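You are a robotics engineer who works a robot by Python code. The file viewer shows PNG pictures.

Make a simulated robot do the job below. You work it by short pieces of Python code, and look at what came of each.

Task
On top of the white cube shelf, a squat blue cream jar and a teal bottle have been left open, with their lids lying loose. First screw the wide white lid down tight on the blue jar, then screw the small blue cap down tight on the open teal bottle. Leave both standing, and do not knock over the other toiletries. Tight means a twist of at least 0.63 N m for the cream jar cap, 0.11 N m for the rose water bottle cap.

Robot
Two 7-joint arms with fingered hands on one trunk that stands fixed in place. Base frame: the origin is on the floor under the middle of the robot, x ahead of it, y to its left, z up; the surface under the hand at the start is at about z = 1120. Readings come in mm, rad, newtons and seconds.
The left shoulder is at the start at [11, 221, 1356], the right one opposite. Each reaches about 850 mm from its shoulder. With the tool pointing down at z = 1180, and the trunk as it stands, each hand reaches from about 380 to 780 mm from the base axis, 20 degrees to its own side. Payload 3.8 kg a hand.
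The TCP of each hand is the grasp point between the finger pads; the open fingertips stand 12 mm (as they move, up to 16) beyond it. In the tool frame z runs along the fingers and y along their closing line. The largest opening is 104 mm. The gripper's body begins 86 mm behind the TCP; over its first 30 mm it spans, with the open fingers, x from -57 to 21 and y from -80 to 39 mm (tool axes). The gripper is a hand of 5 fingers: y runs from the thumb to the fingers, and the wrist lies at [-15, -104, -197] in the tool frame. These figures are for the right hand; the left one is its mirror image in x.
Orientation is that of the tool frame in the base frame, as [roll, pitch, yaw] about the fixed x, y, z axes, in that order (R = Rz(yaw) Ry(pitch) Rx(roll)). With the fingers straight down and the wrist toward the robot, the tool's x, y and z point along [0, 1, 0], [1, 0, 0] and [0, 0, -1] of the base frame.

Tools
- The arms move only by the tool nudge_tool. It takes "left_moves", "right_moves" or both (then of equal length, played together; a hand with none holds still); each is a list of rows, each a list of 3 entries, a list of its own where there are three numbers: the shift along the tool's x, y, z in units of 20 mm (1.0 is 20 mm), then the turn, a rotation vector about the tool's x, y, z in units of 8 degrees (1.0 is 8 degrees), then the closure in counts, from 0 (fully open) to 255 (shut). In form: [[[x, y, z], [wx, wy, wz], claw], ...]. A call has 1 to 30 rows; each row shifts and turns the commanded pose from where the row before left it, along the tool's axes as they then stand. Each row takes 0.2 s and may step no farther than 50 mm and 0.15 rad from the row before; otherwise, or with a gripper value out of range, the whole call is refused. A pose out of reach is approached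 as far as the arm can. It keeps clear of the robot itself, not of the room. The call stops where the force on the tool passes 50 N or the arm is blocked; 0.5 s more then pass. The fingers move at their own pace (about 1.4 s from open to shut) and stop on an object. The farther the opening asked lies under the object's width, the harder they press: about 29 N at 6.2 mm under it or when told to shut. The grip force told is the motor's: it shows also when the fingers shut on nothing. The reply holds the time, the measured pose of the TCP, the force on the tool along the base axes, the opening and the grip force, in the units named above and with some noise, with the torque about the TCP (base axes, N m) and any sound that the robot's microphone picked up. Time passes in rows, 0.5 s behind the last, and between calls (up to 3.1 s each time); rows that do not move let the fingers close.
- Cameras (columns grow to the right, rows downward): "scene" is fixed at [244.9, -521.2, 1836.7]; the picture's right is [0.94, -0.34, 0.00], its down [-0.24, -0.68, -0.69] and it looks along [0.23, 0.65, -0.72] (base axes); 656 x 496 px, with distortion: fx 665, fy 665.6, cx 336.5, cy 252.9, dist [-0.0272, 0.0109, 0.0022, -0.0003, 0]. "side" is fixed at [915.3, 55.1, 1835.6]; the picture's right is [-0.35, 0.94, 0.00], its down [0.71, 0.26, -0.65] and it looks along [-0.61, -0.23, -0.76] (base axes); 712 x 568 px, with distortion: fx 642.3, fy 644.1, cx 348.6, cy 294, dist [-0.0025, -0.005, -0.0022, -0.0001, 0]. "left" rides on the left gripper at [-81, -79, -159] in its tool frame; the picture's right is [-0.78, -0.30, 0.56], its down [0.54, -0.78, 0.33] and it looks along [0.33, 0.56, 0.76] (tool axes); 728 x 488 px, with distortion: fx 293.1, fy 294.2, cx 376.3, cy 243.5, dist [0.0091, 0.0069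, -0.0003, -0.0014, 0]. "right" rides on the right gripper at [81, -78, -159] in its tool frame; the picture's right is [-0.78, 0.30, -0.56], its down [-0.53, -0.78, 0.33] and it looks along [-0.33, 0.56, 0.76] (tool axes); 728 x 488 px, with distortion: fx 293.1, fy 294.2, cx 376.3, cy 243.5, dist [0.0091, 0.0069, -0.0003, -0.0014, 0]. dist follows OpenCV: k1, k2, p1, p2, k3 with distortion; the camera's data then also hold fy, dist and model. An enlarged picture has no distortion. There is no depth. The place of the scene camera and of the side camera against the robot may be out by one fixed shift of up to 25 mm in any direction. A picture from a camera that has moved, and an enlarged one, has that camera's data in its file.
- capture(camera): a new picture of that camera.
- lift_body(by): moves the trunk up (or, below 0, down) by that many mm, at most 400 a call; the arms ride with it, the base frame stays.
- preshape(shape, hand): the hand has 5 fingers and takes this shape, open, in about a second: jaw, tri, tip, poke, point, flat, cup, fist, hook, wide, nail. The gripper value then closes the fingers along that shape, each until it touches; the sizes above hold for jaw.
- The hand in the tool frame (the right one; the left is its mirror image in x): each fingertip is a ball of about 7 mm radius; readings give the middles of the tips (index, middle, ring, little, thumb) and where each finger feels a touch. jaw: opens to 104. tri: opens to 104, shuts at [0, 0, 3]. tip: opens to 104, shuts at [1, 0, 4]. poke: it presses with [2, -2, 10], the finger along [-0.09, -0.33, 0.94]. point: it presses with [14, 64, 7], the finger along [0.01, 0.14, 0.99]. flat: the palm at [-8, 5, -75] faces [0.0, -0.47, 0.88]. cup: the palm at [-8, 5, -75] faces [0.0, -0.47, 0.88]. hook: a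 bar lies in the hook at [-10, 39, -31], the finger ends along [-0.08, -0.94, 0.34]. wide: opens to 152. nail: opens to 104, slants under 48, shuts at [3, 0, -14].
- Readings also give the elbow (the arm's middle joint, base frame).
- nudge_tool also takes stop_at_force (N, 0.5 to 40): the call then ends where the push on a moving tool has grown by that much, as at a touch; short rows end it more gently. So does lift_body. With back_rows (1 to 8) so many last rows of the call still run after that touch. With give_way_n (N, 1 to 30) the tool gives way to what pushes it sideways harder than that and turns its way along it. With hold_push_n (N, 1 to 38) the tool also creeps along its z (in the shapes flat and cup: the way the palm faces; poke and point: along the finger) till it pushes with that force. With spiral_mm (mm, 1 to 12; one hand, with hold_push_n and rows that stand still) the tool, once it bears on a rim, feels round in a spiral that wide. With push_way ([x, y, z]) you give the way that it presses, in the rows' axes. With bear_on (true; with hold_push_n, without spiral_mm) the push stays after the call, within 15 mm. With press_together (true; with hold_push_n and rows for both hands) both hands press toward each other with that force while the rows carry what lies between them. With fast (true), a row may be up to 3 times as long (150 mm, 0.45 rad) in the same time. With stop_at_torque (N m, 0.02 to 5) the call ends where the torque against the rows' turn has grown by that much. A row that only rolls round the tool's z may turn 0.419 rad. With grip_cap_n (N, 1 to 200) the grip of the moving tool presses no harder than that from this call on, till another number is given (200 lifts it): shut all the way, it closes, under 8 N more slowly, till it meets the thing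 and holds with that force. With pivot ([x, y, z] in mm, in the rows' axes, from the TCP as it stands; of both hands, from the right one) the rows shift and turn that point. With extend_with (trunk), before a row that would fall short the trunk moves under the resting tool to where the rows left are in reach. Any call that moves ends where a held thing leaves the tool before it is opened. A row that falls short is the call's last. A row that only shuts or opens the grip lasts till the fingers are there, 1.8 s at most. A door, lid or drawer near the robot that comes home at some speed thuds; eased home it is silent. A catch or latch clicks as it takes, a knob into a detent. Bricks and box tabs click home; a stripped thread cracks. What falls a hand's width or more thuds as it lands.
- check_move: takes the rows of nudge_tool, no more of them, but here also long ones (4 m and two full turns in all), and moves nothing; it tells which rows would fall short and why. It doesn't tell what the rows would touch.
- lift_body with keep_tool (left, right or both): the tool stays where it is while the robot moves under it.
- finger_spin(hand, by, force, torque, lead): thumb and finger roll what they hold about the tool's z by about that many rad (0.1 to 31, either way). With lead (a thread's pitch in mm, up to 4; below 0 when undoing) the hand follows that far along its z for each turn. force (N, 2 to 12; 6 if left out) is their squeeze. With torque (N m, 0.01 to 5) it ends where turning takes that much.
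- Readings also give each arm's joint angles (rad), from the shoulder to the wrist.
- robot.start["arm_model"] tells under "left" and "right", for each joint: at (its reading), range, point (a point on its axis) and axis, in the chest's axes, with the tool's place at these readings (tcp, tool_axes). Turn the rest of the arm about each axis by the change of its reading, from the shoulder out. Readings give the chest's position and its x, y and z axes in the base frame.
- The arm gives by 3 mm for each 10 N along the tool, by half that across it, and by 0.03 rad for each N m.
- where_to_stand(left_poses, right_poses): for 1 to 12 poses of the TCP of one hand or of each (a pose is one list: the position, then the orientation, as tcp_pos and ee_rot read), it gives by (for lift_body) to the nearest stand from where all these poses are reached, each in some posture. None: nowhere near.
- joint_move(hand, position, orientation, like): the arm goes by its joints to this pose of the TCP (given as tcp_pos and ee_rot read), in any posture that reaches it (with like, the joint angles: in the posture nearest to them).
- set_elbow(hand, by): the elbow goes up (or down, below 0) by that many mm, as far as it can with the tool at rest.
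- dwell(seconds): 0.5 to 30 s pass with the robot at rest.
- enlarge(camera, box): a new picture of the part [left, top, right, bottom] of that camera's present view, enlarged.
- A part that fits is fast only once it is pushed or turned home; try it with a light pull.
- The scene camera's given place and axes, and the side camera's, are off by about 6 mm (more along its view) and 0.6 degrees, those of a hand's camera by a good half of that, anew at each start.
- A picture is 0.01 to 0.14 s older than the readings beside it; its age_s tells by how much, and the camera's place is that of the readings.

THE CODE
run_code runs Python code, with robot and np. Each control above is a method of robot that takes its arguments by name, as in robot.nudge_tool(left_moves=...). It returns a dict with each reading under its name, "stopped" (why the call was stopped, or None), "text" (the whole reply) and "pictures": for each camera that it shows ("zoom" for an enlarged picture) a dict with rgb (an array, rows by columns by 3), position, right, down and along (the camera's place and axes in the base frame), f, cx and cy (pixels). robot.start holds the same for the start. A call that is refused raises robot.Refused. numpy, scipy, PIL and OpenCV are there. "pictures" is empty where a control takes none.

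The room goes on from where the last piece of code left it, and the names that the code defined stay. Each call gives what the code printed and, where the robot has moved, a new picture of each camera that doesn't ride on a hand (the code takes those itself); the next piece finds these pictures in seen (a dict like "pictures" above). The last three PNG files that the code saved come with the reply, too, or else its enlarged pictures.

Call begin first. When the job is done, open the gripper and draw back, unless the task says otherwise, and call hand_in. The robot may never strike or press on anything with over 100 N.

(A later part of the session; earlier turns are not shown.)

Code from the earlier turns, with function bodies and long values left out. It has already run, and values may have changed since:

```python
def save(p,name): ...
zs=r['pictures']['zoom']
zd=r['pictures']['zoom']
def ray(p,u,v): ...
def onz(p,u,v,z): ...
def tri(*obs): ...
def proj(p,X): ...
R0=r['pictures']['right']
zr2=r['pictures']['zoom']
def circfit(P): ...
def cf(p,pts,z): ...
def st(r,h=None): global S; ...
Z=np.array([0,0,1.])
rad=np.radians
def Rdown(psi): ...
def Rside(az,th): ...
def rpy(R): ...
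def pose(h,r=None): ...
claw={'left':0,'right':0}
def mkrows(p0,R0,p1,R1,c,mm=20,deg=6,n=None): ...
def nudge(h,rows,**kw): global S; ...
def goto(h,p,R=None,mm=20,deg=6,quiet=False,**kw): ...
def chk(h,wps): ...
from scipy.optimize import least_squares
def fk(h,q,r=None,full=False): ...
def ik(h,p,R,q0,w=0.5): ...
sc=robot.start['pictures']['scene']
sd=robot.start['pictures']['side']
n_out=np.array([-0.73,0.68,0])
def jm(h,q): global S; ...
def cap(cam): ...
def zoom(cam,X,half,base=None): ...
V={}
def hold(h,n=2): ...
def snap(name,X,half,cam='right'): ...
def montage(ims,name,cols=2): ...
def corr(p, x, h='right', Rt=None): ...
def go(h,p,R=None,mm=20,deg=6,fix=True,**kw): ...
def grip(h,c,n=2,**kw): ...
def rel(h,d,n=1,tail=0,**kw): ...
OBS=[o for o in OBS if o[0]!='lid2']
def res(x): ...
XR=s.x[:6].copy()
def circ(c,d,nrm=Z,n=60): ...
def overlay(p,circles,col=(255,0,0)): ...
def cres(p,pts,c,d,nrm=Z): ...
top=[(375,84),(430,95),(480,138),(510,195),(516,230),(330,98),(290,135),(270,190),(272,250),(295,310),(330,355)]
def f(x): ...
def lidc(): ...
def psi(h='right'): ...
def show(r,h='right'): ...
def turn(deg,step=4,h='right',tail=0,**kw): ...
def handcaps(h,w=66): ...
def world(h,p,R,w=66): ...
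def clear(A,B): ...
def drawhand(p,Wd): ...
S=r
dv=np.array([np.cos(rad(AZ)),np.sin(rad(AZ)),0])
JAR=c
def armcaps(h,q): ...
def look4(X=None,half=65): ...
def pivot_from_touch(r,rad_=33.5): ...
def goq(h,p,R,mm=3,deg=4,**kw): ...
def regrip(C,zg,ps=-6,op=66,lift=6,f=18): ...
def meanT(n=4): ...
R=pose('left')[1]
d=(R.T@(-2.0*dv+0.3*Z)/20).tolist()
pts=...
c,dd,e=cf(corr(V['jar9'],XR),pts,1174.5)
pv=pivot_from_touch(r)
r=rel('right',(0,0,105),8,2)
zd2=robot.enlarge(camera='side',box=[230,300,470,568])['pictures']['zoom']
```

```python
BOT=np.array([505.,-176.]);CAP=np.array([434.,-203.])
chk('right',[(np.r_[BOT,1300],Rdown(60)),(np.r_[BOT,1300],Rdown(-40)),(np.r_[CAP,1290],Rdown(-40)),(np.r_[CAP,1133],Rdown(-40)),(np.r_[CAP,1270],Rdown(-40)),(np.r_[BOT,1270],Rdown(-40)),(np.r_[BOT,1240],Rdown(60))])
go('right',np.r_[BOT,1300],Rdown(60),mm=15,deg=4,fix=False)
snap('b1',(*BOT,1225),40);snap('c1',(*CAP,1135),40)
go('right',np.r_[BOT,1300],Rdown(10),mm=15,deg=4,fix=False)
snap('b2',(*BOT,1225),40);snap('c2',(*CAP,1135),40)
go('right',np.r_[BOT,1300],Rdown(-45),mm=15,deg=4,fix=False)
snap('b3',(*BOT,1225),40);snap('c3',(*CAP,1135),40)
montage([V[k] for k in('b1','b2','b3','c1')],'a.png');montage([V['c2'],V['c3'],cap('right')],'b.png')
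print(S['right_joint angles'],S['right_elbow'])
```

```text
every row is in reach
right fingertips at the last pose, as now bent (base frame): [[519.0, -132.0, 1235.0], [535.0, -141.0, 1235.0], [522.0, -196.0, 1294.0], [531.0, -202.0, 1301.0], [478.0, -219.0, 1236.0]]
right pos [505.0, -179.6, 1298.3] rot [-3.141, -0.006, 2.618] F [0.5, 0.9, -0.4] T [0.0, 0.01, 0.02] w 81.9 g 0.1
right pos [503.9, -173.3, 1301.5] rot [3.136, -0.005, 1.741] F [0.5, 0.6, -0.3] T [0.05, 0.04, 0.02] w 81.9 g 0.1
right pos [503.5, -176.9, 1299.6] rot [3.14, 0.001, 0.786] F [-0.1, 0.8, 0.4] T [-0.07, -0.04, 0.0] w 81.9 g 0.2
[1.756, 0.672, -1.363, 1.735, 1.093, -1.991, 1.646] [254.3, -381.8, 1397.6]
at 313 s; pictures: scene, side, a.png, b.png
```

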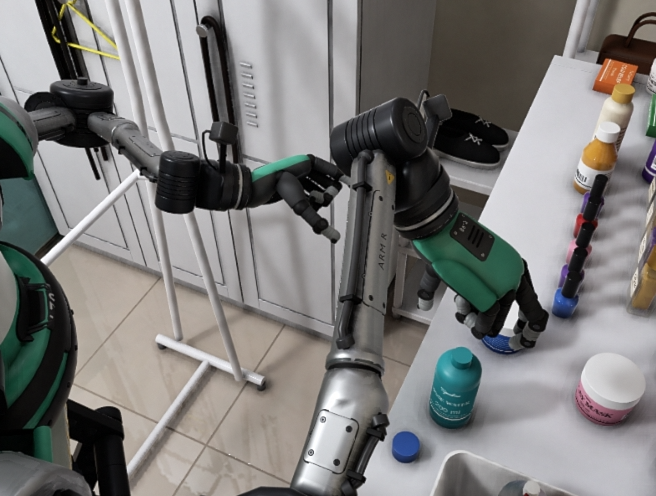

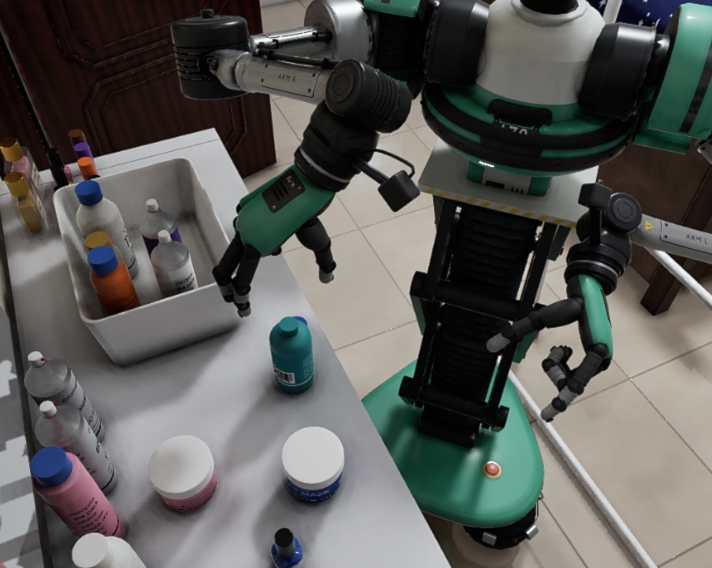

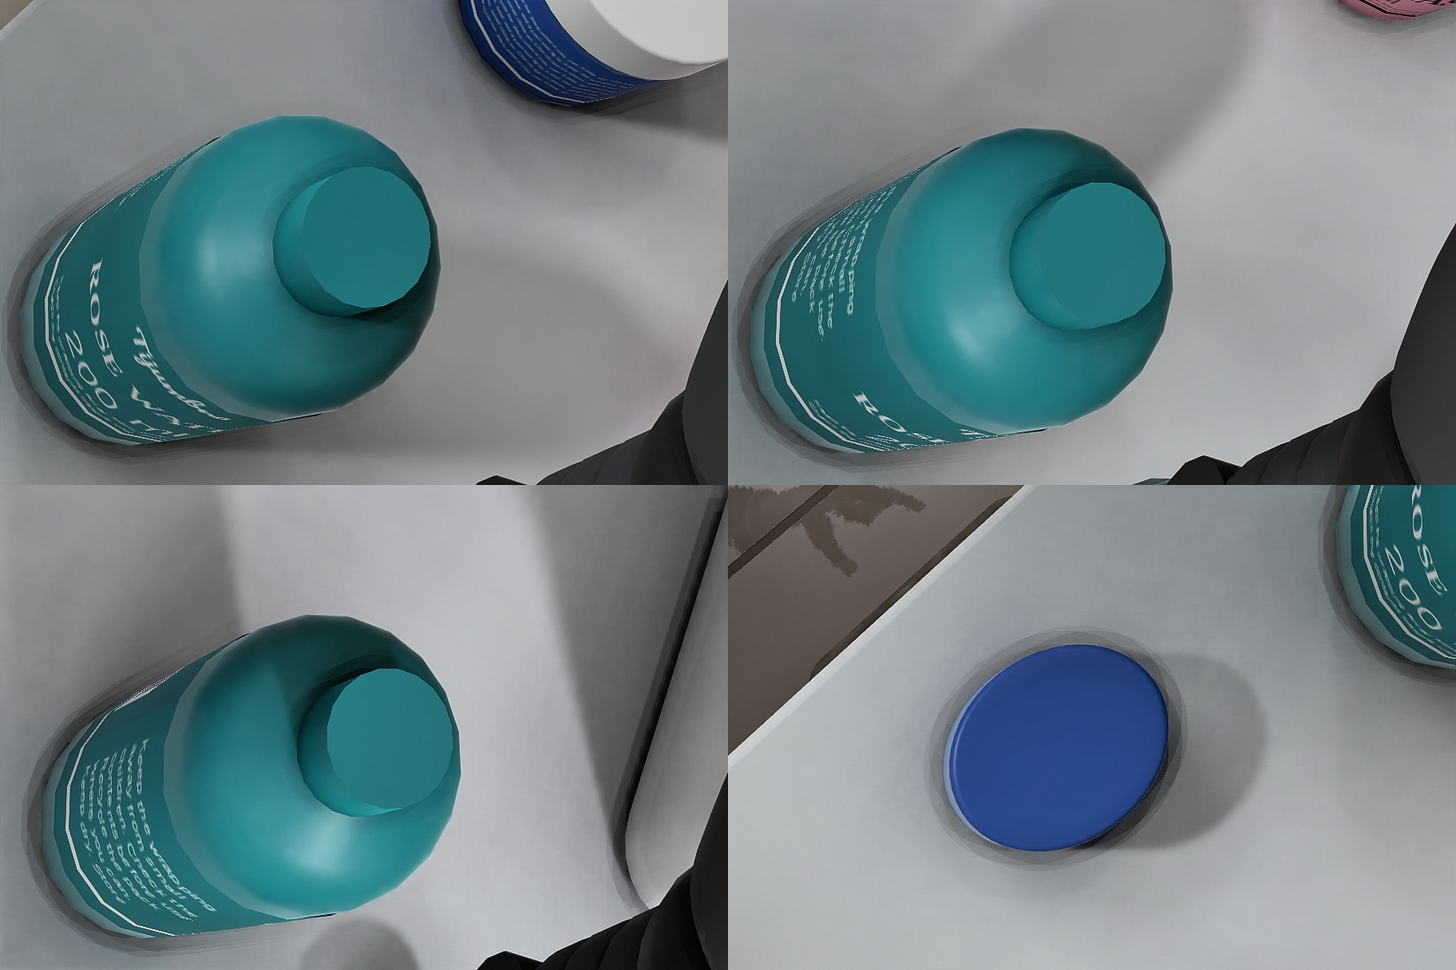

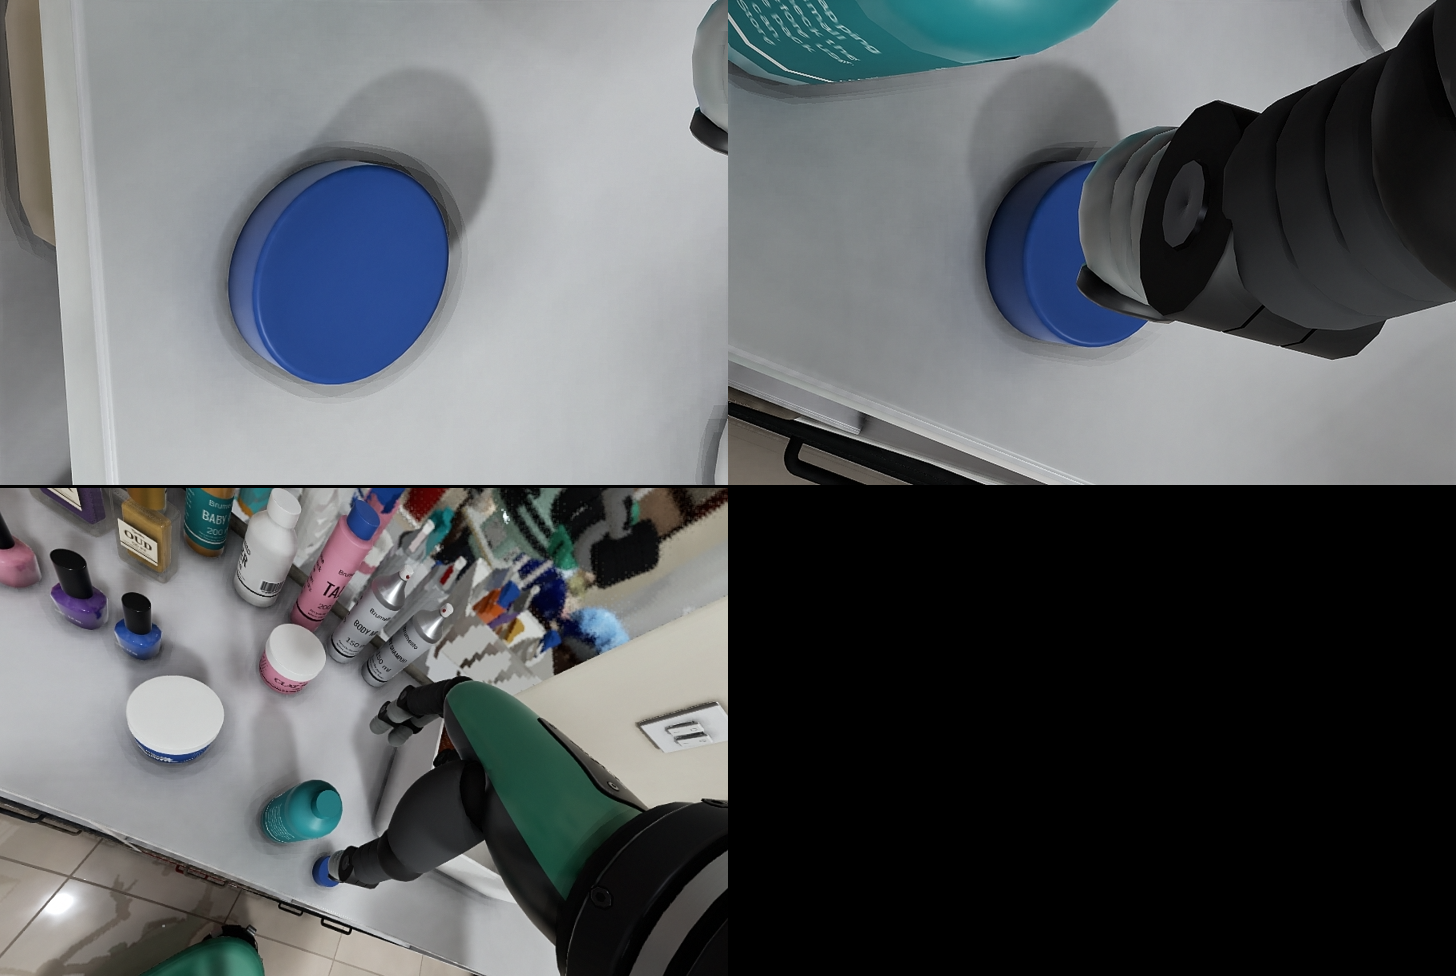

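```python
OBS2=list(OBS)
OBS2.append(('b1','neck',[(365,167),(410,182),(430,235),(415,285),(370,308),(325,291),(302,238),(318,188)]))
OBS2.append(('b2','neck',[(372,182),(418,198),(437,248),(420,297),(376,319),(333,301),(313,250),(328,202)]))
OBS2.append(('b3','neck',[(388,183),(434,200),(453,250),(436,302),(392,324),(348,305),(327,254),(343,203)]))
OBS2.append(('zr2','neck',[(373,88),(402,59),(438,92),(408,121)]))
OBS2.append(('c1','cap',[(350,160),(412,182),(440,240),(415,310),(360,355),(305,366),(245,335),(224,280),(250,212),(300,170)]))
OBS2.append(('c2','cap',[(365,165),(422,188),(448,245),(430,315),(385,365),(330,384),(278,360),(254,298),(272,225),(320,178)]))
OBS2.append(('c3','cap',[(360,165),(318,195),(297,250),(312,310),(360,345),(400,338)]))
OBS2.append(('zr2','cap',[(251,400),(297,359),(343,401),(297,442)]))
OBS2.append(('c2','capb',[(228,290),(236,240),(240,335)]))
OBS2.append(('c3','capb',[(257,258),(268,212),(272,305)]))
OBS2.append(('zr2','capb',[(241,412),(255,440),(285,454)]))
OBS2.append(('in1','lidh',top))
def res(x):
    out=[];O={'jar':x[6:10],'lid':x[10:14],'lidb':np.r_[x[10:12],1120.5,x[13]+0.6],'neck':x[14:18],'cap':x[18:22],'capb':np.r_[x[18:20],1120.5,x[21]+0.3],'lidh':np.r_[x[22:24],x[12]+1212.6-1133.8,x[13]]}
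    for v,o,pts in OBS2:
        p=corr(V[v],x[:6]);c=O[o]
        for u,w in pts: out.append(np.linalg.norm(onz(p,u,w,c[2])[:2]-c[:2])-c[3]/2)
    return np.r_[np.array(out)/0.5,x[:3]/2.5,x[3:6]/0.005]
s=least_squares(res,np.r_[XR,612,-97,1170,56,672,21,1134,67,505,-176,1235,21,434,-203,1137,30,612,-97],x_scale=np.r_[1,1,1,.003,.003,.003,np.ones(18)])
x=s.x;print(x[:3],np.degrees(x[3:6]),'jar',x[6:10],'lid',x[10:14],'neck',x[14:18],'cap',x[18:22],x[22:],np.std(s.fun[:-6])*.5)
print(np.sqrt(np.diag(np.linalg.inv(s.jac.T@s.jac))))
XR2=x[:6].copy()
for v,o,pts in OBS2:
    if o in('neck','cap'):
        z={'neck':x[16],'cap':x[20]}[o];print(v,o,cf(corr(V[v],XR2),pts,z),cf(corr(V[v],XR),pts,z)[0])
BOT=x[14:16].copy();ZN=x[16];CAP=x[18:20].copy();ZC=x[20]
# bin
print('bin foot',onz(corr(V['b3'],XR2),630,385,1120),onz(corr(V['b3'],XR2),720,30,1120))
print('rim corner',tri((corr(zr2,XR2),580,385),(zs,290,452),(sd,239,272)))
p=corr(R0,XR2)
for z in (1200,1215,1230):print(z,onz(p,313,262,z),onz(p,300,288,z),onz(p,335,370,z),onz(p,372,443,z),onz(sd,240,270,z),onz(sd,190,162,z),onz(sc,448,455,z))
```

```text
[ 0.496 -0.608  3.17 ] [-0.37   0.245  0.262] jar [ 611.986  -97.527 1170.354   55.546] lid [ 672.18    21.066 1133.789   67.043] neck [ 502.233 -176.141 1236.316   21.58 ] cap [ 431.927 -203.961 1137.503   30.201] [611.586 -97.09 ] 0.5721124292947434
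[0.62  0.448 0.508 0.001 0.001 0.002 0.154 0.137 0.52  0.191 0.292 0.183
 0.474 0.216 0.191 0.169 0.619 0.197 0.2   0.203 0.597 0.186 0.417 0.31 ]
b1 neck (array([ 502.198, -176.063]), np.float64(21.82682819862072), np.float64(0.19231961156982447)) [ 502.184 -176.042]
b2 neck (array([ 502.167, -175.744]), np.float64(21.29661088960703), np.float64(0.18686940060524643)) [ 502.173 -175.691]
b3 neck (array([ 502.203, -176.288]), np.float64(21.788377610598413), np.float64(0.14925565082383974)) [ 502.242 -176.272]
zr2 neck (array([ 502.466, -176.8  ]), np.float64(21.23403691185054), np.float64(0.37027128644433127)) [ 502.475 -176.983]
c1 cap (array([ 432.176, -203.934]), np.float64(30.198531985798684), np.float64(0.15237564439200668)) [ 432.378 -203.682]
c2 cap (array([ 431.665, -203.634]), np.float64(30.317707246480243), np.float64(0.1505981028470955)) [ 431.965 -203.426]
c3 cap (array([ 431.977, -204.469]), np.float64(30.30010494616138), np.float64(0.18838931153075839)) [ 432.305 -204.397]
zr2 cap (array([ 431.957, -204.19 ]), np.float64(30.444298756692106), np.float64(0.013740015339462983)) [ 432.157 -204.193]
bin foot [ 446.705 -286.23  1120.   ] [ 525.387 -356.922 1120.   ]
rim corner (array([ 447.843, -269.772, 1236.175]), [2.5, 5.0, 3.1])
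1200 [ 463.888 -278.98  1200.   ] [ 417.531 -278.983 1200.   ] [ 337.137 -376.893 1200.   ] [ 271.983 -469.23  1200.   ] [ 413.212 -287.647 1200.   ] [ 231.814 -466.77  1200.   ] [ 462.301 -256.053 1200.   ]
1215 [ 456.568 -275.541 1215.   ] [ 411.906 -275.544 1215.   ] [ 334.451 -369.874 1215.   ] [ 271.679 -458.835 1215.   ] [ 425.061 -279.559 1215.   ] [ 247.944 -454.454 1215.   ] [ 457.18 -262.3  1215.  ]
1230 [ 449.249 -272.102 1230.   ] [ 406.281 -272.105 1230.   ] [ 331.765 -362.855 1230.   ] [ 271.376 -448.44  1230.   ] [ 436.91 -271.47 1230.  ] [ 264.074 -442.138 1230.   ] [ 452.058 -268.546 1230.   ]
at 313 s; pictures: none, as the robot has not moved
```

```python
XR=XR2
rimc=np.array([445,-263,1233.])  # sharp-corner estimate, on the safe side
rim=np.array([rimc+np.array([-0.7,-0.71,0])*t for t in np.arange(4,200,5)]+[rimc+np.array([0.73,-0.68,0])*t for t in np.arange(4,150,5)])
wall=np.vstack([rim+np.array([0,-20*k/5,-113*k/5]) for k in range(6)])
BIN=(wall,np.ones(len(wall))*2,np.zeros(len(wall),int),['bin'])
bz=np.arange(1125,1240,5.);BOTC=(np.array([[*BOT,z] for z in bz]),np.where(bz<1205,25,np.where(bz<1215,18,11)),np.zeros(len(bz),int),['bottle'])
for ps in range(-10,-91,-10):
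    print(ps,min(clear(world('right',np.r_[CAP,z],Rdown(ps),46),BIN) for z in range(1134,1260,8)),min(clear(world('right',np.r_[CAP,z],Rdown(ps),46),BOTC) for z in range(1134,1260,8)))
montage([overlay(corr(R0,XR),[rim]),overlay(sd,[rim]),overlay(sc,[rim])],'a.png')
```

```text
-10 (0, 'lit', 'bin') (1, 'ind', 'bot')
-20 (0, 'lit', 'bin') (7, 'ind', 'bot')
-30 (4, 'lit', 'bin') (14, 'ind', 'bot')
-40 (9, 'rin', 'bin') (20, 'ind', 'bot')
-50 (9, 'mid', 'bin') (25, 'ind', 'bot')
-60 (3, 'mid', 'bin') (30, 'ind', 'bot')
-70 (1, 'mid', 'bin') (33, 'ind', 'bot')
-80 (4, 'mid', 'bin') (35, 'ind', 'bot')
-90 (6, 'ind', 'bin') (32, 'thu', 'bot')
at 313 s; pictures: a.png
```

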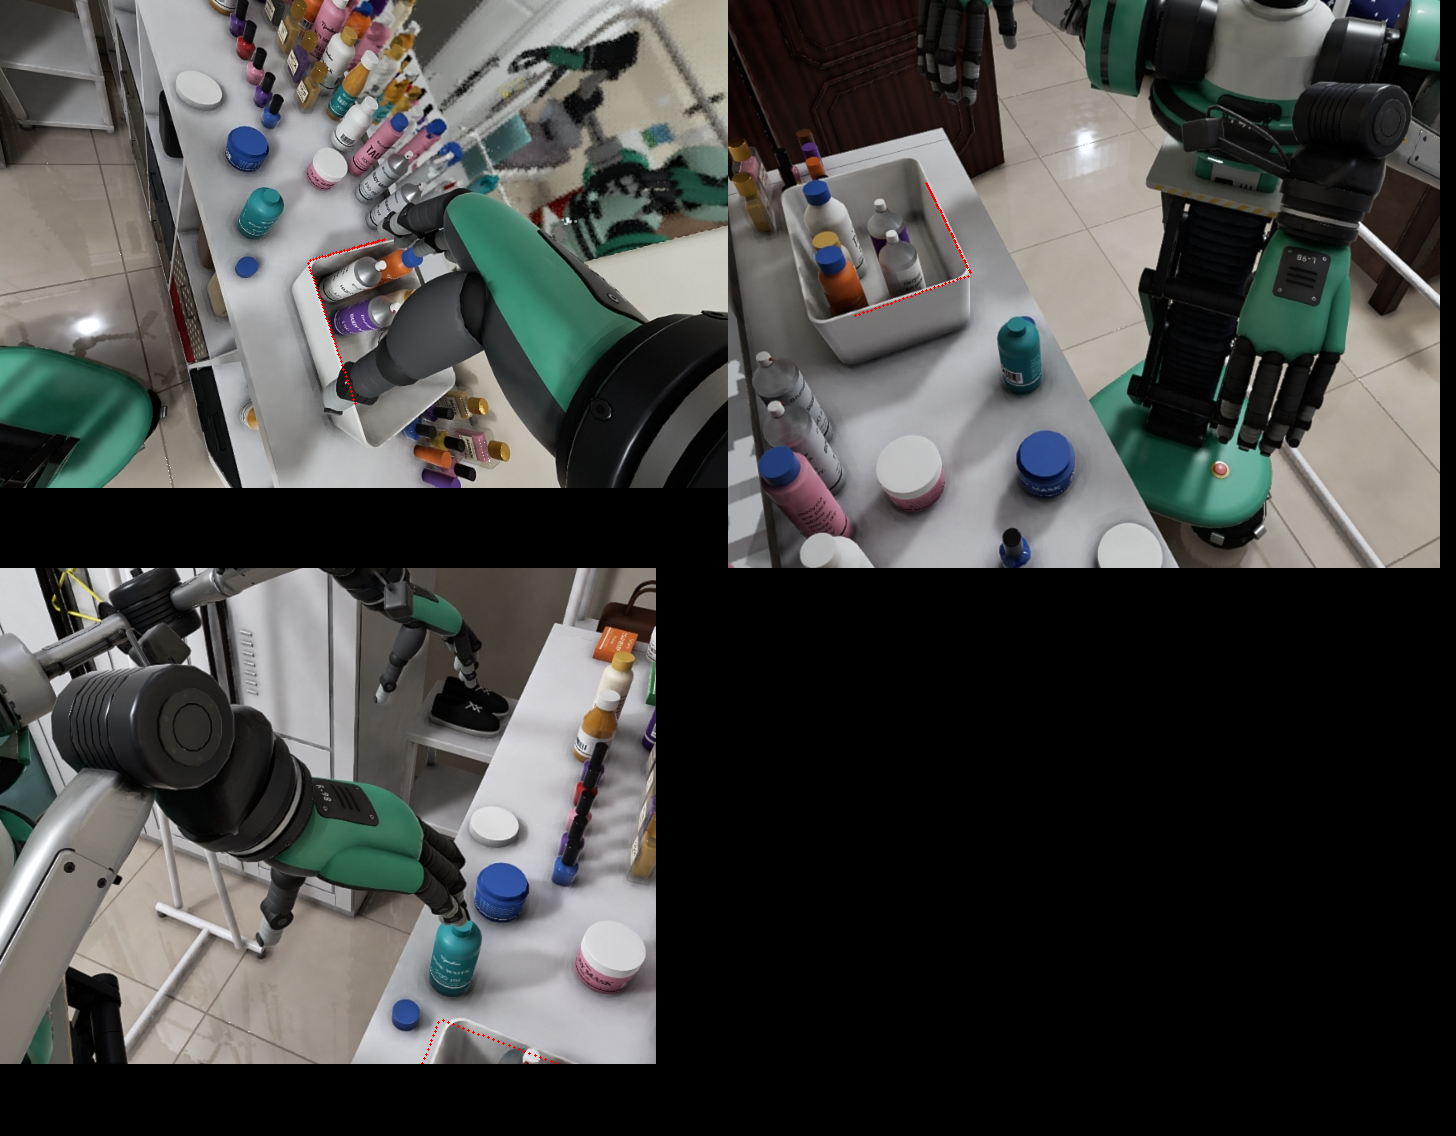

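```python
r=grip('right',140,3,grip_cap_n=200);print(r['right_width'],r['right_fingertips'])
C3=np.r_[CAP,0];RC=Rdown(-44)
chk('right',[(C3+25*n_out+1280*Z,RC),(C3+25*n_out+1185*Z,RC),(C3+1165*Z,RC),(C3+1135*Z,RC)])
go('right',C3+25*n_out+1280*Z,RC,mm=15,fix=False)
go('right',C3+22*n_out+1190*Z,RC,mm=8,fix=False,stop_at_force=3)
go('right',C3+1162*Z,RC,mm=5,stop_at_force=3)
print(S['right_joint angles'],S['right_elbow'])
montage([snap('c4',(*CAP,1140),45),zoom('left',(*CAP,1170),100),zoom('side',(*CAP,1200),100),zoom('scene',(*CAP,1190),100)],'a.png')
```

```text
46.1 [[9.2, 30.0, 3.7], [-8.7, 30.9, 3.7], [-24.9, -7.0, -56.9], [-36.1, -8.2, -62.8], [0.0, -30.9, 3.0]]
every row is in reach
right fingertips at the last pose, as now bent (base frame): [[461.0, -218.0, 1131.0], [449.0, -232.0, 1131.0], [411.0, -217.0, 1191.0], [402.0, -224.0, 1197.0], [411.0, -182.0, 1132.0]]
right pos [413.9, -186.4, 1279.9] rot [-3.141, -0.001, 0.806] F [-0.6, 0.1, -0.5] T [-0.02, 0.0, -0.03] w 46.3 g 0.2
right pos [417.6, -190.1, 1187.6] rot [-3.141, -0.001, 0.806] F [-1.0, -0.3, -0.3] T [-0.01, 0.04, 0.02] w 46.3 g 0.1
right pos [431.9, -204.2, 1162.2] rot [-3.139, 0.001, 0.806] F [-0.7, 1.3, -0.1] T [-0.02, -0.01, 0.0] w 46.3 g 0.0
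[1.904, 0.911, -1.911, 2.164, 1.108, -1.665, 1.997] [204.1, -434.1, 1411.6]
at 325 s; pictures: scene, side, a.png
```

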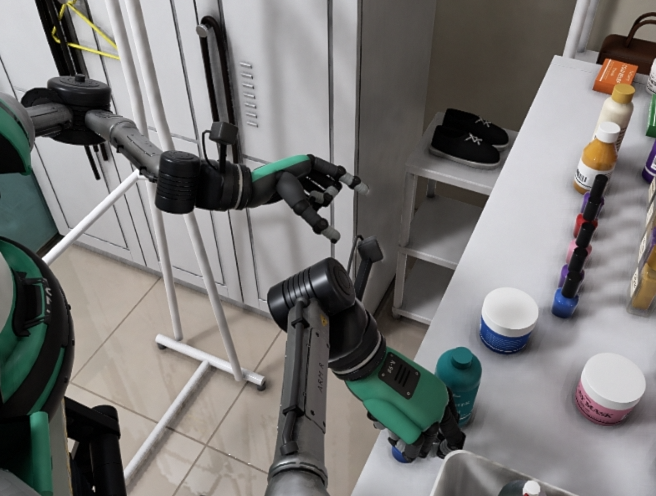

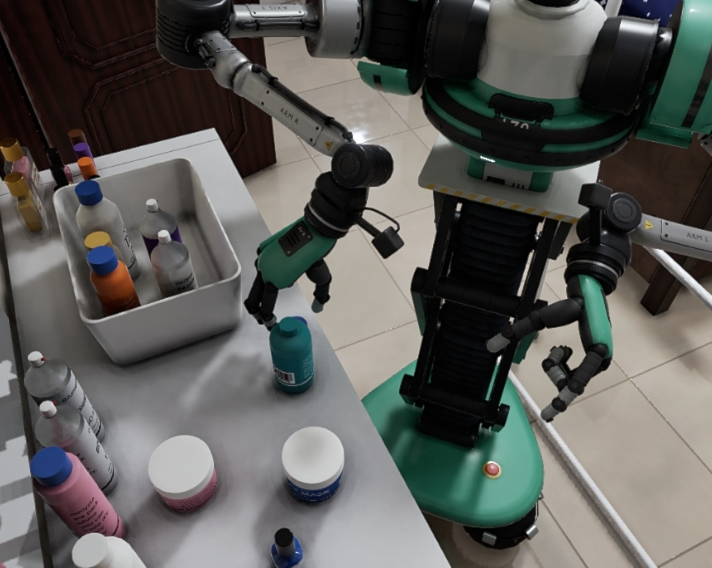

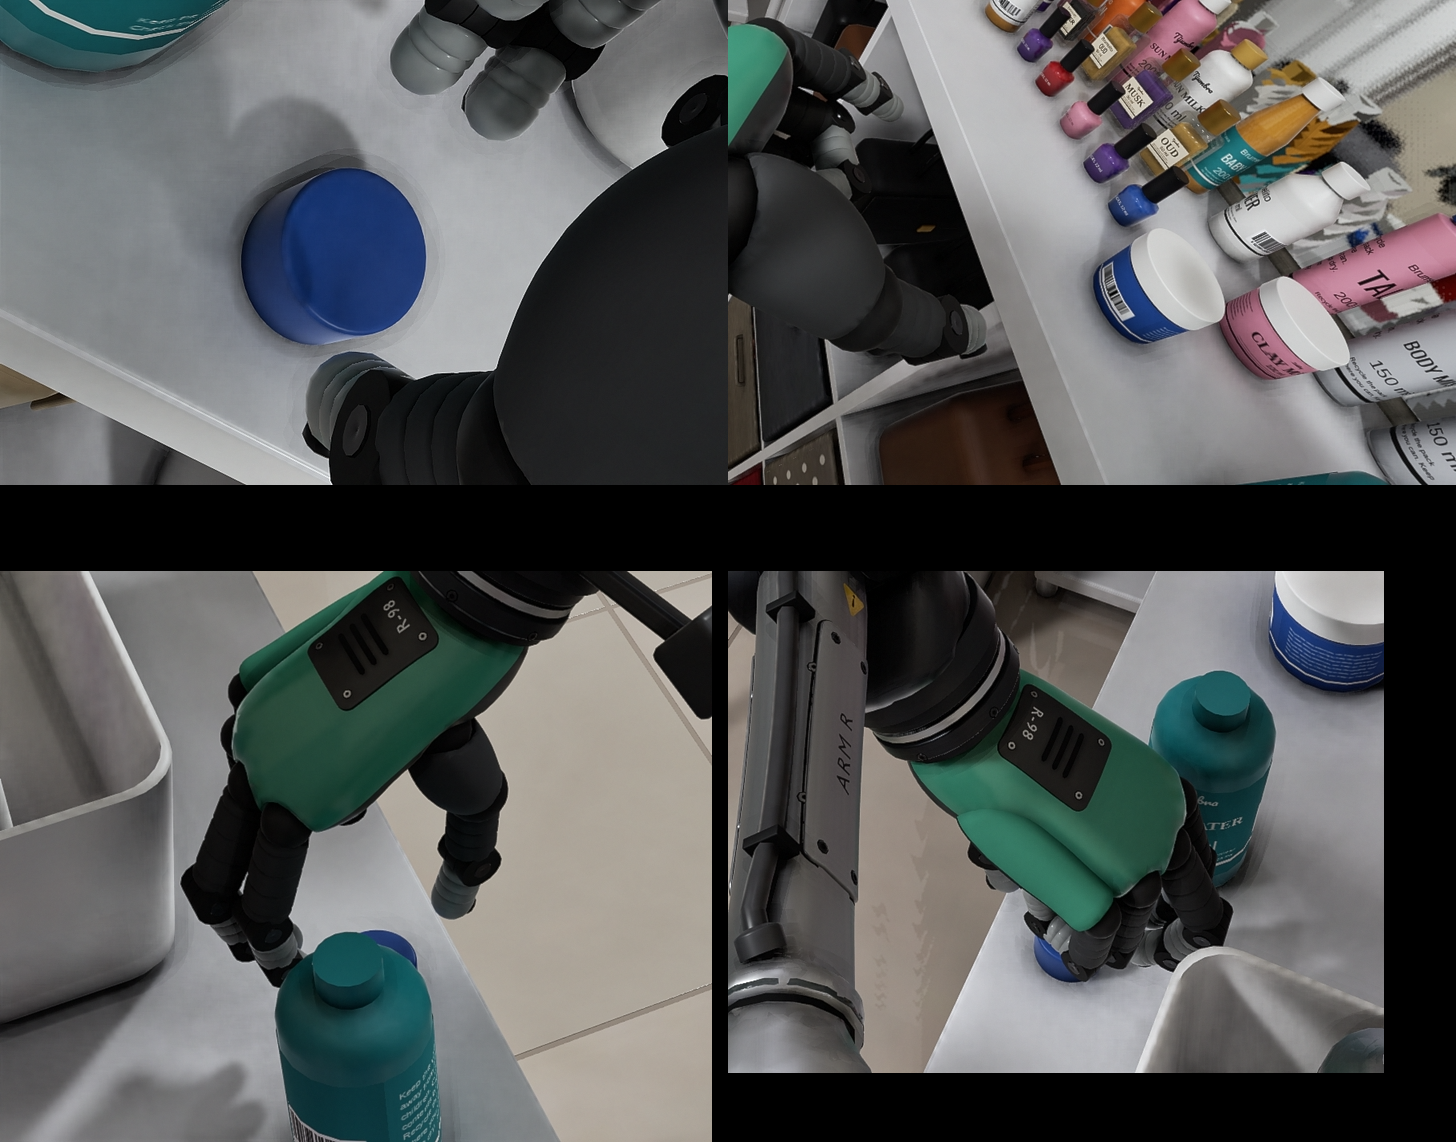

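```python
pts=[(352,168),(400,187),(426,250),(410,308),(360,335),(308,315),(285,255),(300,195)]
print(cf(corr(V['c4'],XR),pts,1137.5))
c=cf(corr(V['c4'],XR),pts,1137.5)[0]
CAP=(CAP+c)/2;yt=RC[:,1]
tgt=np.r_[CAP,1134.5]+0.8*yt
go('right',tgt,RC,mm=4,stop_at_force=3)
r=grip('right',160,2);show(r)
r=grip('right',255,3,grip_cap_n=5);show(r);print(r['right_fingertips'],r.get('right_touch'))
r=grip('right',255,3,grip_cap_n=10);show(r);print(r['right_fingertips'],r.get('right_touch'))
PG=pose('right')
save(snap('c5',(*CAP,1135),35),'a.png')
```

```text
(array([ 431.115, -204.918]), np.float64(30.41886056245891), np.float64(0.3292505374799069))
right pos [431.4, -205.1, 1133.9] rot [-3.139, 0.002, 0.798] F [0.7, -1.4, 0.4] T [-0.01, 0.01, -0.01] w 46.3 g 0.0
psi -44.3 pos [431.4, -205.3, 1134.0] F [0.3, 0.5, -0.1] T [0.01, 0.03, 0.01] w 38.1 g 0.1 |  []
psi -44.3 pos [431.4, -205.3, 1133.9] F [0.9, -0.6, -0.7] T [0.0, -0.01, 0.0] w 24.0 g 4.8 |  []
[[8.5, 17.9, 3.5], [-9.6, 18.6, 4.0], [-24.8, -7.1, -59.6], [-36.1, -8.2, -65.5], [-0.1, -20.7, 3.0]] [[4.9, 13.8, 4.3], [-7.8, 14.0, 3.9], None, None, [-1.5, -15.3, 3.6]]
psi -44.3 pos [431.4, -205.3, 1133.9] F [-0.3, -0.1, -0.1] T [0.05, -0.03, 0.0] w 23.4 g 9.9 |  []
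[[8.5, 17.0, 4.4], [-9.6, 18.6, 4.0], [-24.8, -4.9, -64.8], [-37.1, -6.2, -70.1], [-0.1, -20.7, 3.0]] [[5.4, 14.6, 4.4], [-7.3, 13.7, 4.1], None, None, [-1.2, -15.1, 3.0]]
at 333 s; pictures: scene, side, a.png
```

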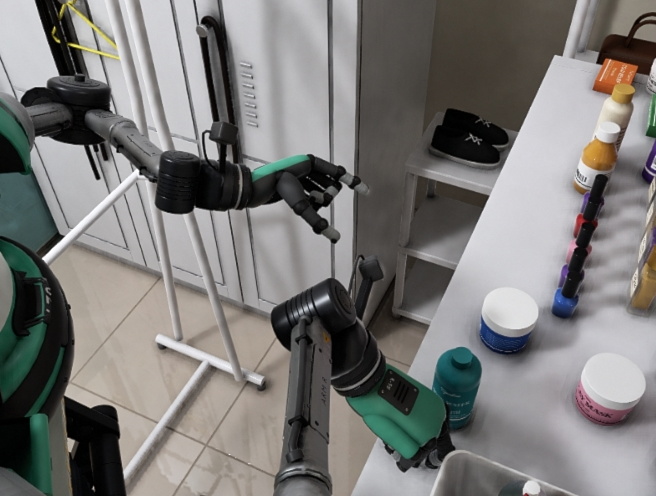

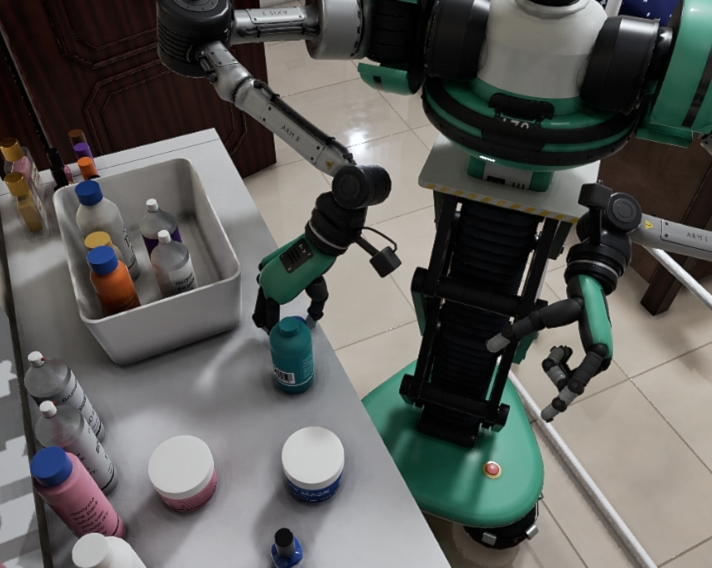

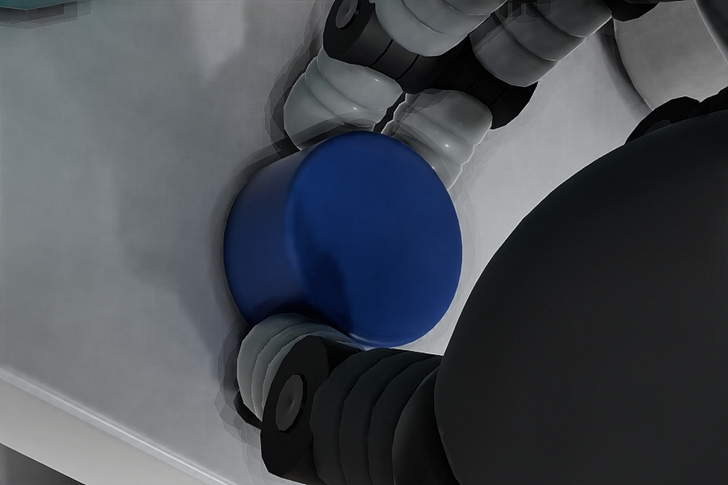

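```python
r=rel('right',(0,0,20),5,1);show(r)
go('right',C3+22*n_out+1190*Z,RC,mm=7,fix=False)
go('right',C3+25*n_out+1295*Z,Rdown(-35),mm=12,fix=False)
go('right',np.r_[BOT,1300],Rdown(30),mm=10,deg=4,fix=False);print(S['right_touch'],S['right_joint angles'],S['right_elbow'])
r=robot.preshape(shape='tri',hand='left');S=r;claw['left']=0
r=grip('left',55,2,grip_cap_n=200);print(r['left_width'],r['left_fingertips'])
AZ=-52;TH=12;dv=np.array([np.cos(rad(AZ)),np.sin(rad(AZ)),0]);RL=Rside(AZ,TH);B3=np.r_[BOT,0]
chk('left',[(B3-120*dv+1190*Z,RL),(B3-60*dv+1178*Z,RL),(B3-3*dv+1176*Z,RL)])
q=np.array(S['left_joint angles'])
for p in (B3-120*dv+1190*Z,B3-3*dv+1176*Z):
    q,e=ik('left',p,RL,q);P,RR,pts=fk('left',q,full=True);print(q,round(e,1),pts[3].round(),pts[5].round())
Wl=world('left',B3-3*dv+1176*Z,RL,50)
print('low',(Wl[0][:,2]-Wl[1]).min(),clear(Wl,BIN),[(ps,*clear(world('right',np.r_[BOT,1236],Rdown(ps),45),Wl)) for ps in range(75,-61,-15)])
save(snap('h1',(*BOT,1270),50),'a.png')
```

```text
psi -44.3 pos [433.2, -203.9, 1153.6] F [0.7, -0.7, -0.7] T [-0.01, 0.0, -0.01] w 23.7 g 9.9 |  []
right pos [414.3, -188.4, 1189.8] rot [3.138, 0.004, 0.802] F [-0.1, 1.0, 0.8] T [0.03, -0.01, 0.0] w 23.5 g 9.8
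right pos [417.5, -189.2, 1294.0] rot [3.139, 0.003, 0.963] F [0.3, -0.1, 0.9] T [0.02, 0.02, -0.01] w 23.5 g 10.2
right pos [499.7, -176.0, 1302.1] rot [3.137, -0.003, 2.094] F [0.2, 0.5, -0.4] T [-0.03, -0.01, 0.0] w 23.5 g 9.8
[[4.6, 13.4, 3.4], [-7.9, 13.6, 4.9], None, None, [-1.9, -14.6, 2.4]] [1.943, 1.018, -1.616, 1.813, 1.635, -1.162, 0.316] [177.1, -453.5, 1421.2]
81.6 [[-9.3, 51.0, 4.4], [8.8, 48.3, 4.3], [24.7, -6.7, -55.0], [35.6, -7.2, -61.1], [0.6, -48.6, 2.9]]
every row is in reach
left fingertips at the last pose, as now bent (base frame): [[544.0, -148.0, 1183.0], [539.0, -147.0, 1165.0], [458.0, -133.0, 1162.0], [453.0, -127.0, 1152.0], [464.0, -207.0, 1174.0]]
[ 0.702  0.477 -1.333  2.206 -0.51  -1.338  2.708] 0.0 [ 191.  330. 1154.] [ 225.    9. 1216.]
[ 0.805  0.144 -1.324  1.736 -0.489 -1.215  2.742] 0.0 [ 226.  235. 1159.] [ 297.  -84. 1202.]
low 1132.1314723629603 (75, 'thu', 'bin') [(75, 31, 'mid', 'ind'), (60, 31, 'ind', 'ind'), (45, 31, 'ind', 'ind'), (30, 32, 'ind', 'ind'), (15, 33, 'ind', 'ind'), (0, 34, 'ind', 'ind'), (-15, 36, 'ind', 'ind'), (-30, 39, 'ind', 'ind'), (-45, 42, 'ind', 'ind'), (-60, 38, 'thu', 'ind')]
at 347 s; pictures: scene, side, a.png
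```

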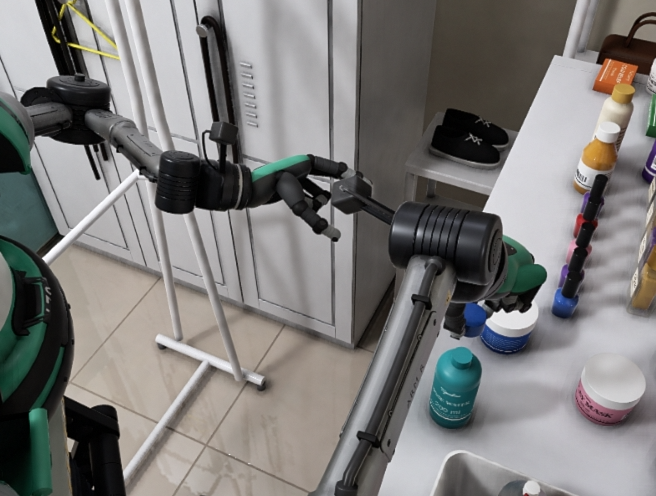

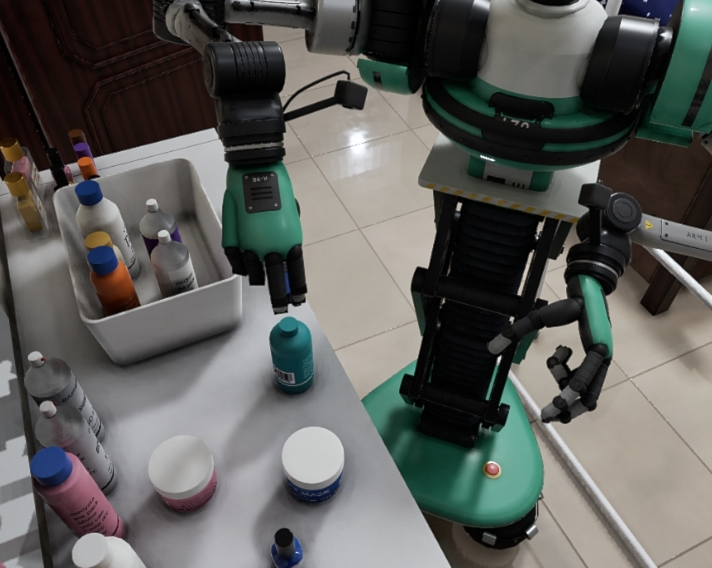

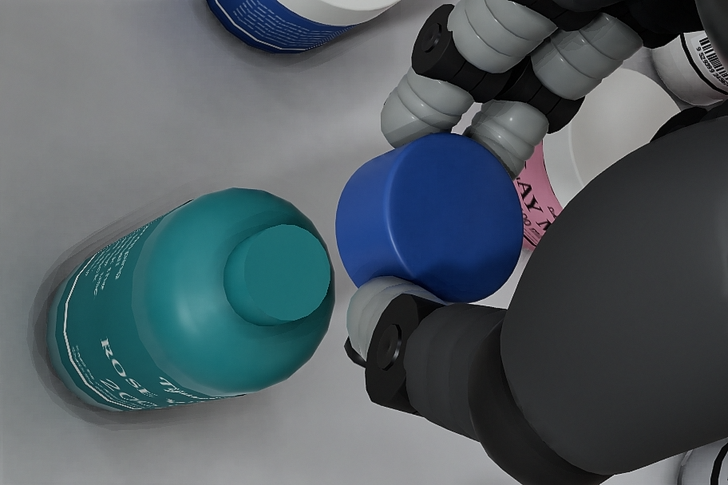

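```python
go('left',B3-130*dv+1190*Z,RL,mm=15,deg=4,fix=False)
go('left',B3-55*dv+1177*Z,RL,mm=8,stop_at_force=4)
print(S['left_joint angles'],S['left_elbow'])
def lookB(z=1200,half=70):
    X=np.r_[BOT,z];montage([snap('La',X,half,'left'),snap('Ra',X,half),zoom('side',X,half),zoom('scene',X,half)],'a.png')
lookB(1185,85)
```

```text
left pos [421.5, -74.5, 1188.5] rot [3.14, 1.356, 2.232] F [0.9, 0.2, -0.5] T [0.01, -0.01, 0.0] w 82.2 g 0.0
left pos [466.1, -133.2, 1176.4] rot [-3.116, 1.36, 2.258] F [0.4, 0.1, -0.3] T [-0.01, 0.01, 0.02] w 82.2 g 0.0
[0.695, 0.281, -1.283, 1.958, -0.525, -1.25, 2.681] [198.6, 276.1, 1140.1]
at 355 s; pictures: scene, side, a.png
```

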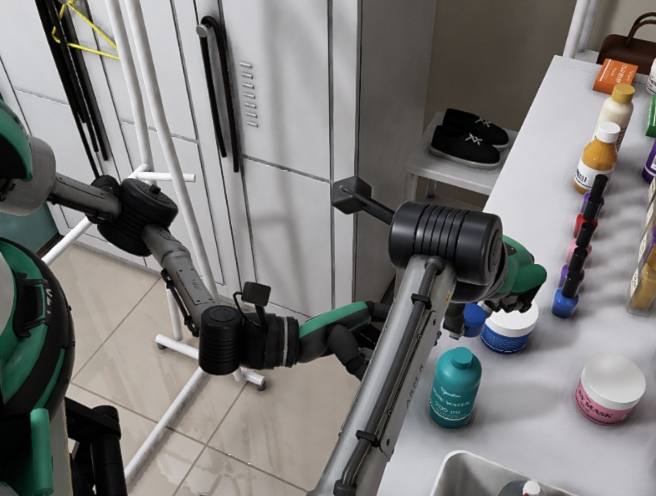

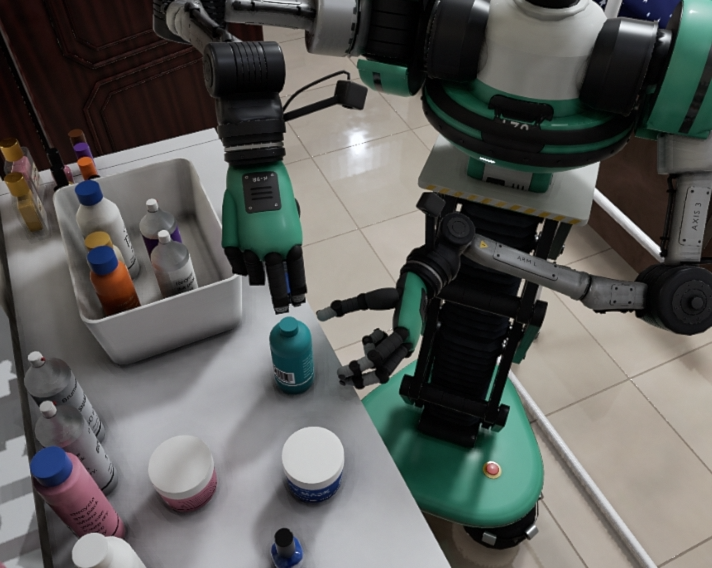

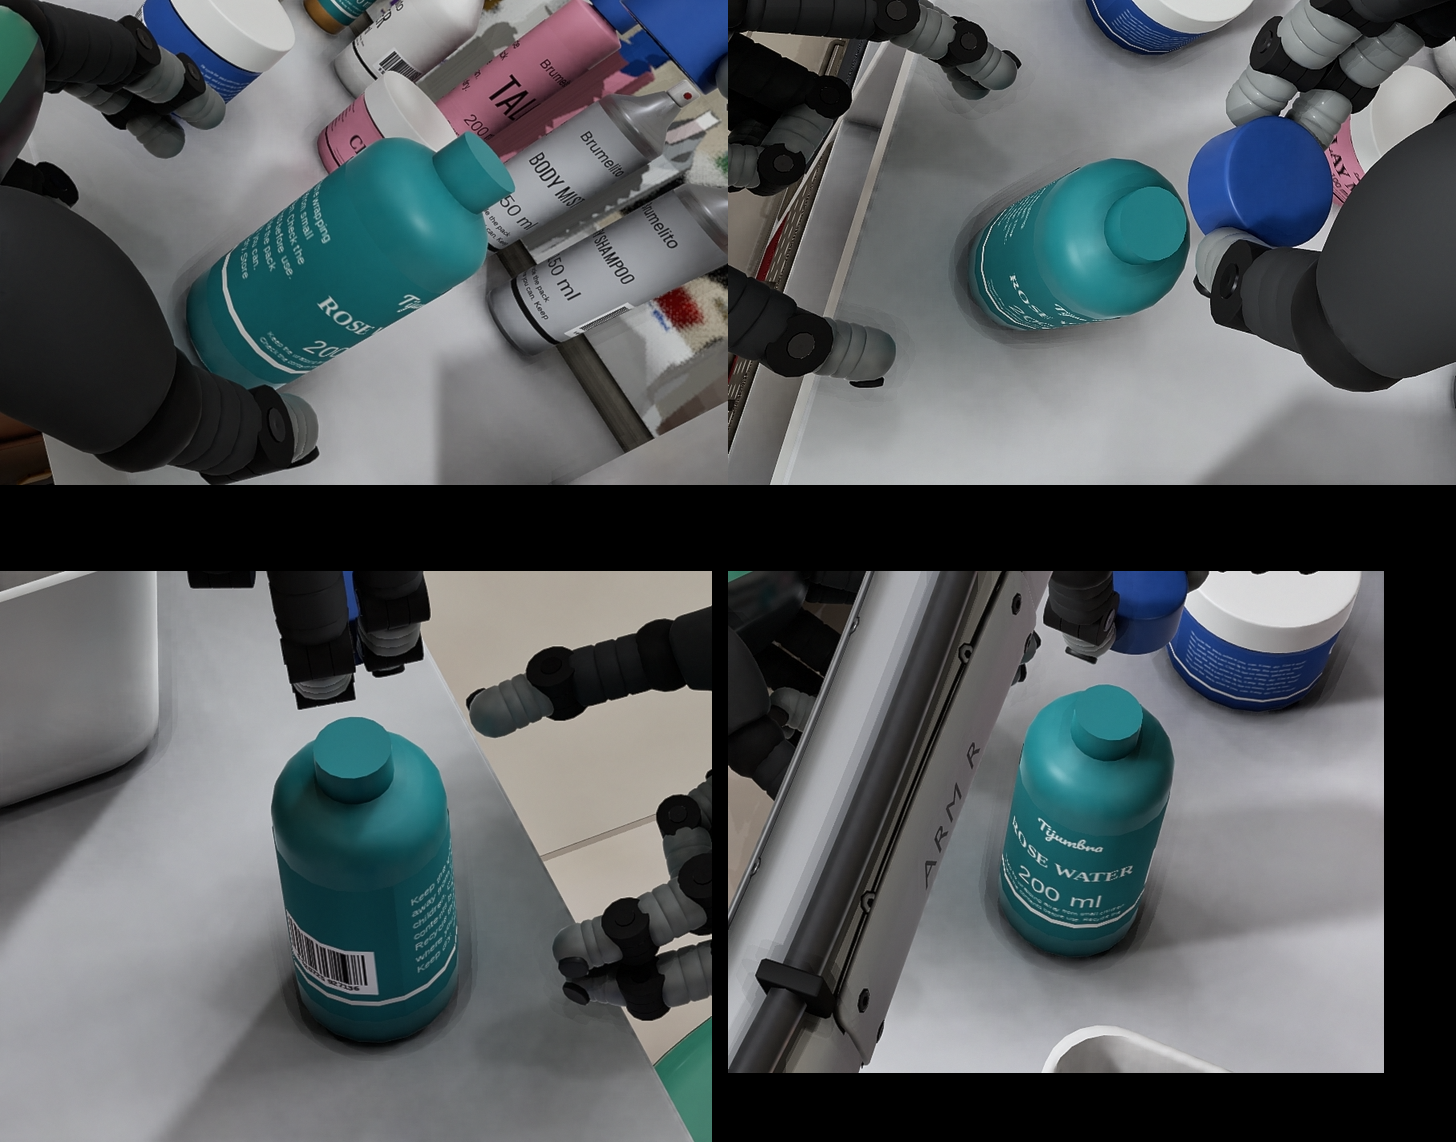

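```python
go('left',B3-3.5*dv+1175*Z,RL,mm=5,stop_at_force=3)
p,_=pose('left');print('along',(p-B3)@dv,'across',(p-B3)@np.cross(Z,dv))
r=grip('left',105,2);show(r,'left')
r=grip('left',255,3,grip_cap_n=4);show(r,'left');print(r['left_fingertips'],r.get('left_touch'))
r=grip('left',255,3,grip_cap_n=15);show(r,'left');print(r['left_fingertips'],r.get('left_touch'))
lookB(1200,70)
```

```text
left pos [503.5, -173.8, 1175.3] rot [3.131, 1.363, 2.223] F [-0.2, 0.0, 0.7] T [0.01, -0.01, 0.03] w 82.2 g 0.1
along -1.0644373617743588 across 2.43972768566596
psi 38.0 pos [503.5, -173.8, 1175.3] F [0.0, -0.5, 0.7] T [-0.02, -0.04, -0.02] w 60.4 g 0.0 |  []
psi 37.9 pos [503.5, -173.8, 1175.3] F [0.1, -0.3, 0.7] T [-0.02, -0.01, -0.03] w 46.2 g 4.1 |  []
[[-8.7, 28.8, 4.4], [8.7, 29.1, 3.8], [25.3, -5.5, -62.5], [35.7, -8.0, -67.6], [0.2, -31.3, 3.8]] [[-8.6, 24.2, 3.6], [9.5, 24.0, 3.8], None, None, [0.4, -26.4, 2.6]]
psi 37.9 pos [503.4, -173.9, 1175.1] F [0.6, -0.2, 0.6] T [-0.02, 0.04, 0.02] w 43.4 g 14.9 |  []
[[-8.2, 28.0, 3.5], [7.2, 29.3, 4.4], [24.5, -3.6, -64.7], [37.6, -4.9, -69.6], [0.2, -31.1, 2.7]] [[-9.5, 24.0, 4.2], [8.3, 23.2, 3.7], None, None, [0.3, -26.0, 3.0]]
at 364 s; pictures: scene, side, a.png
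```

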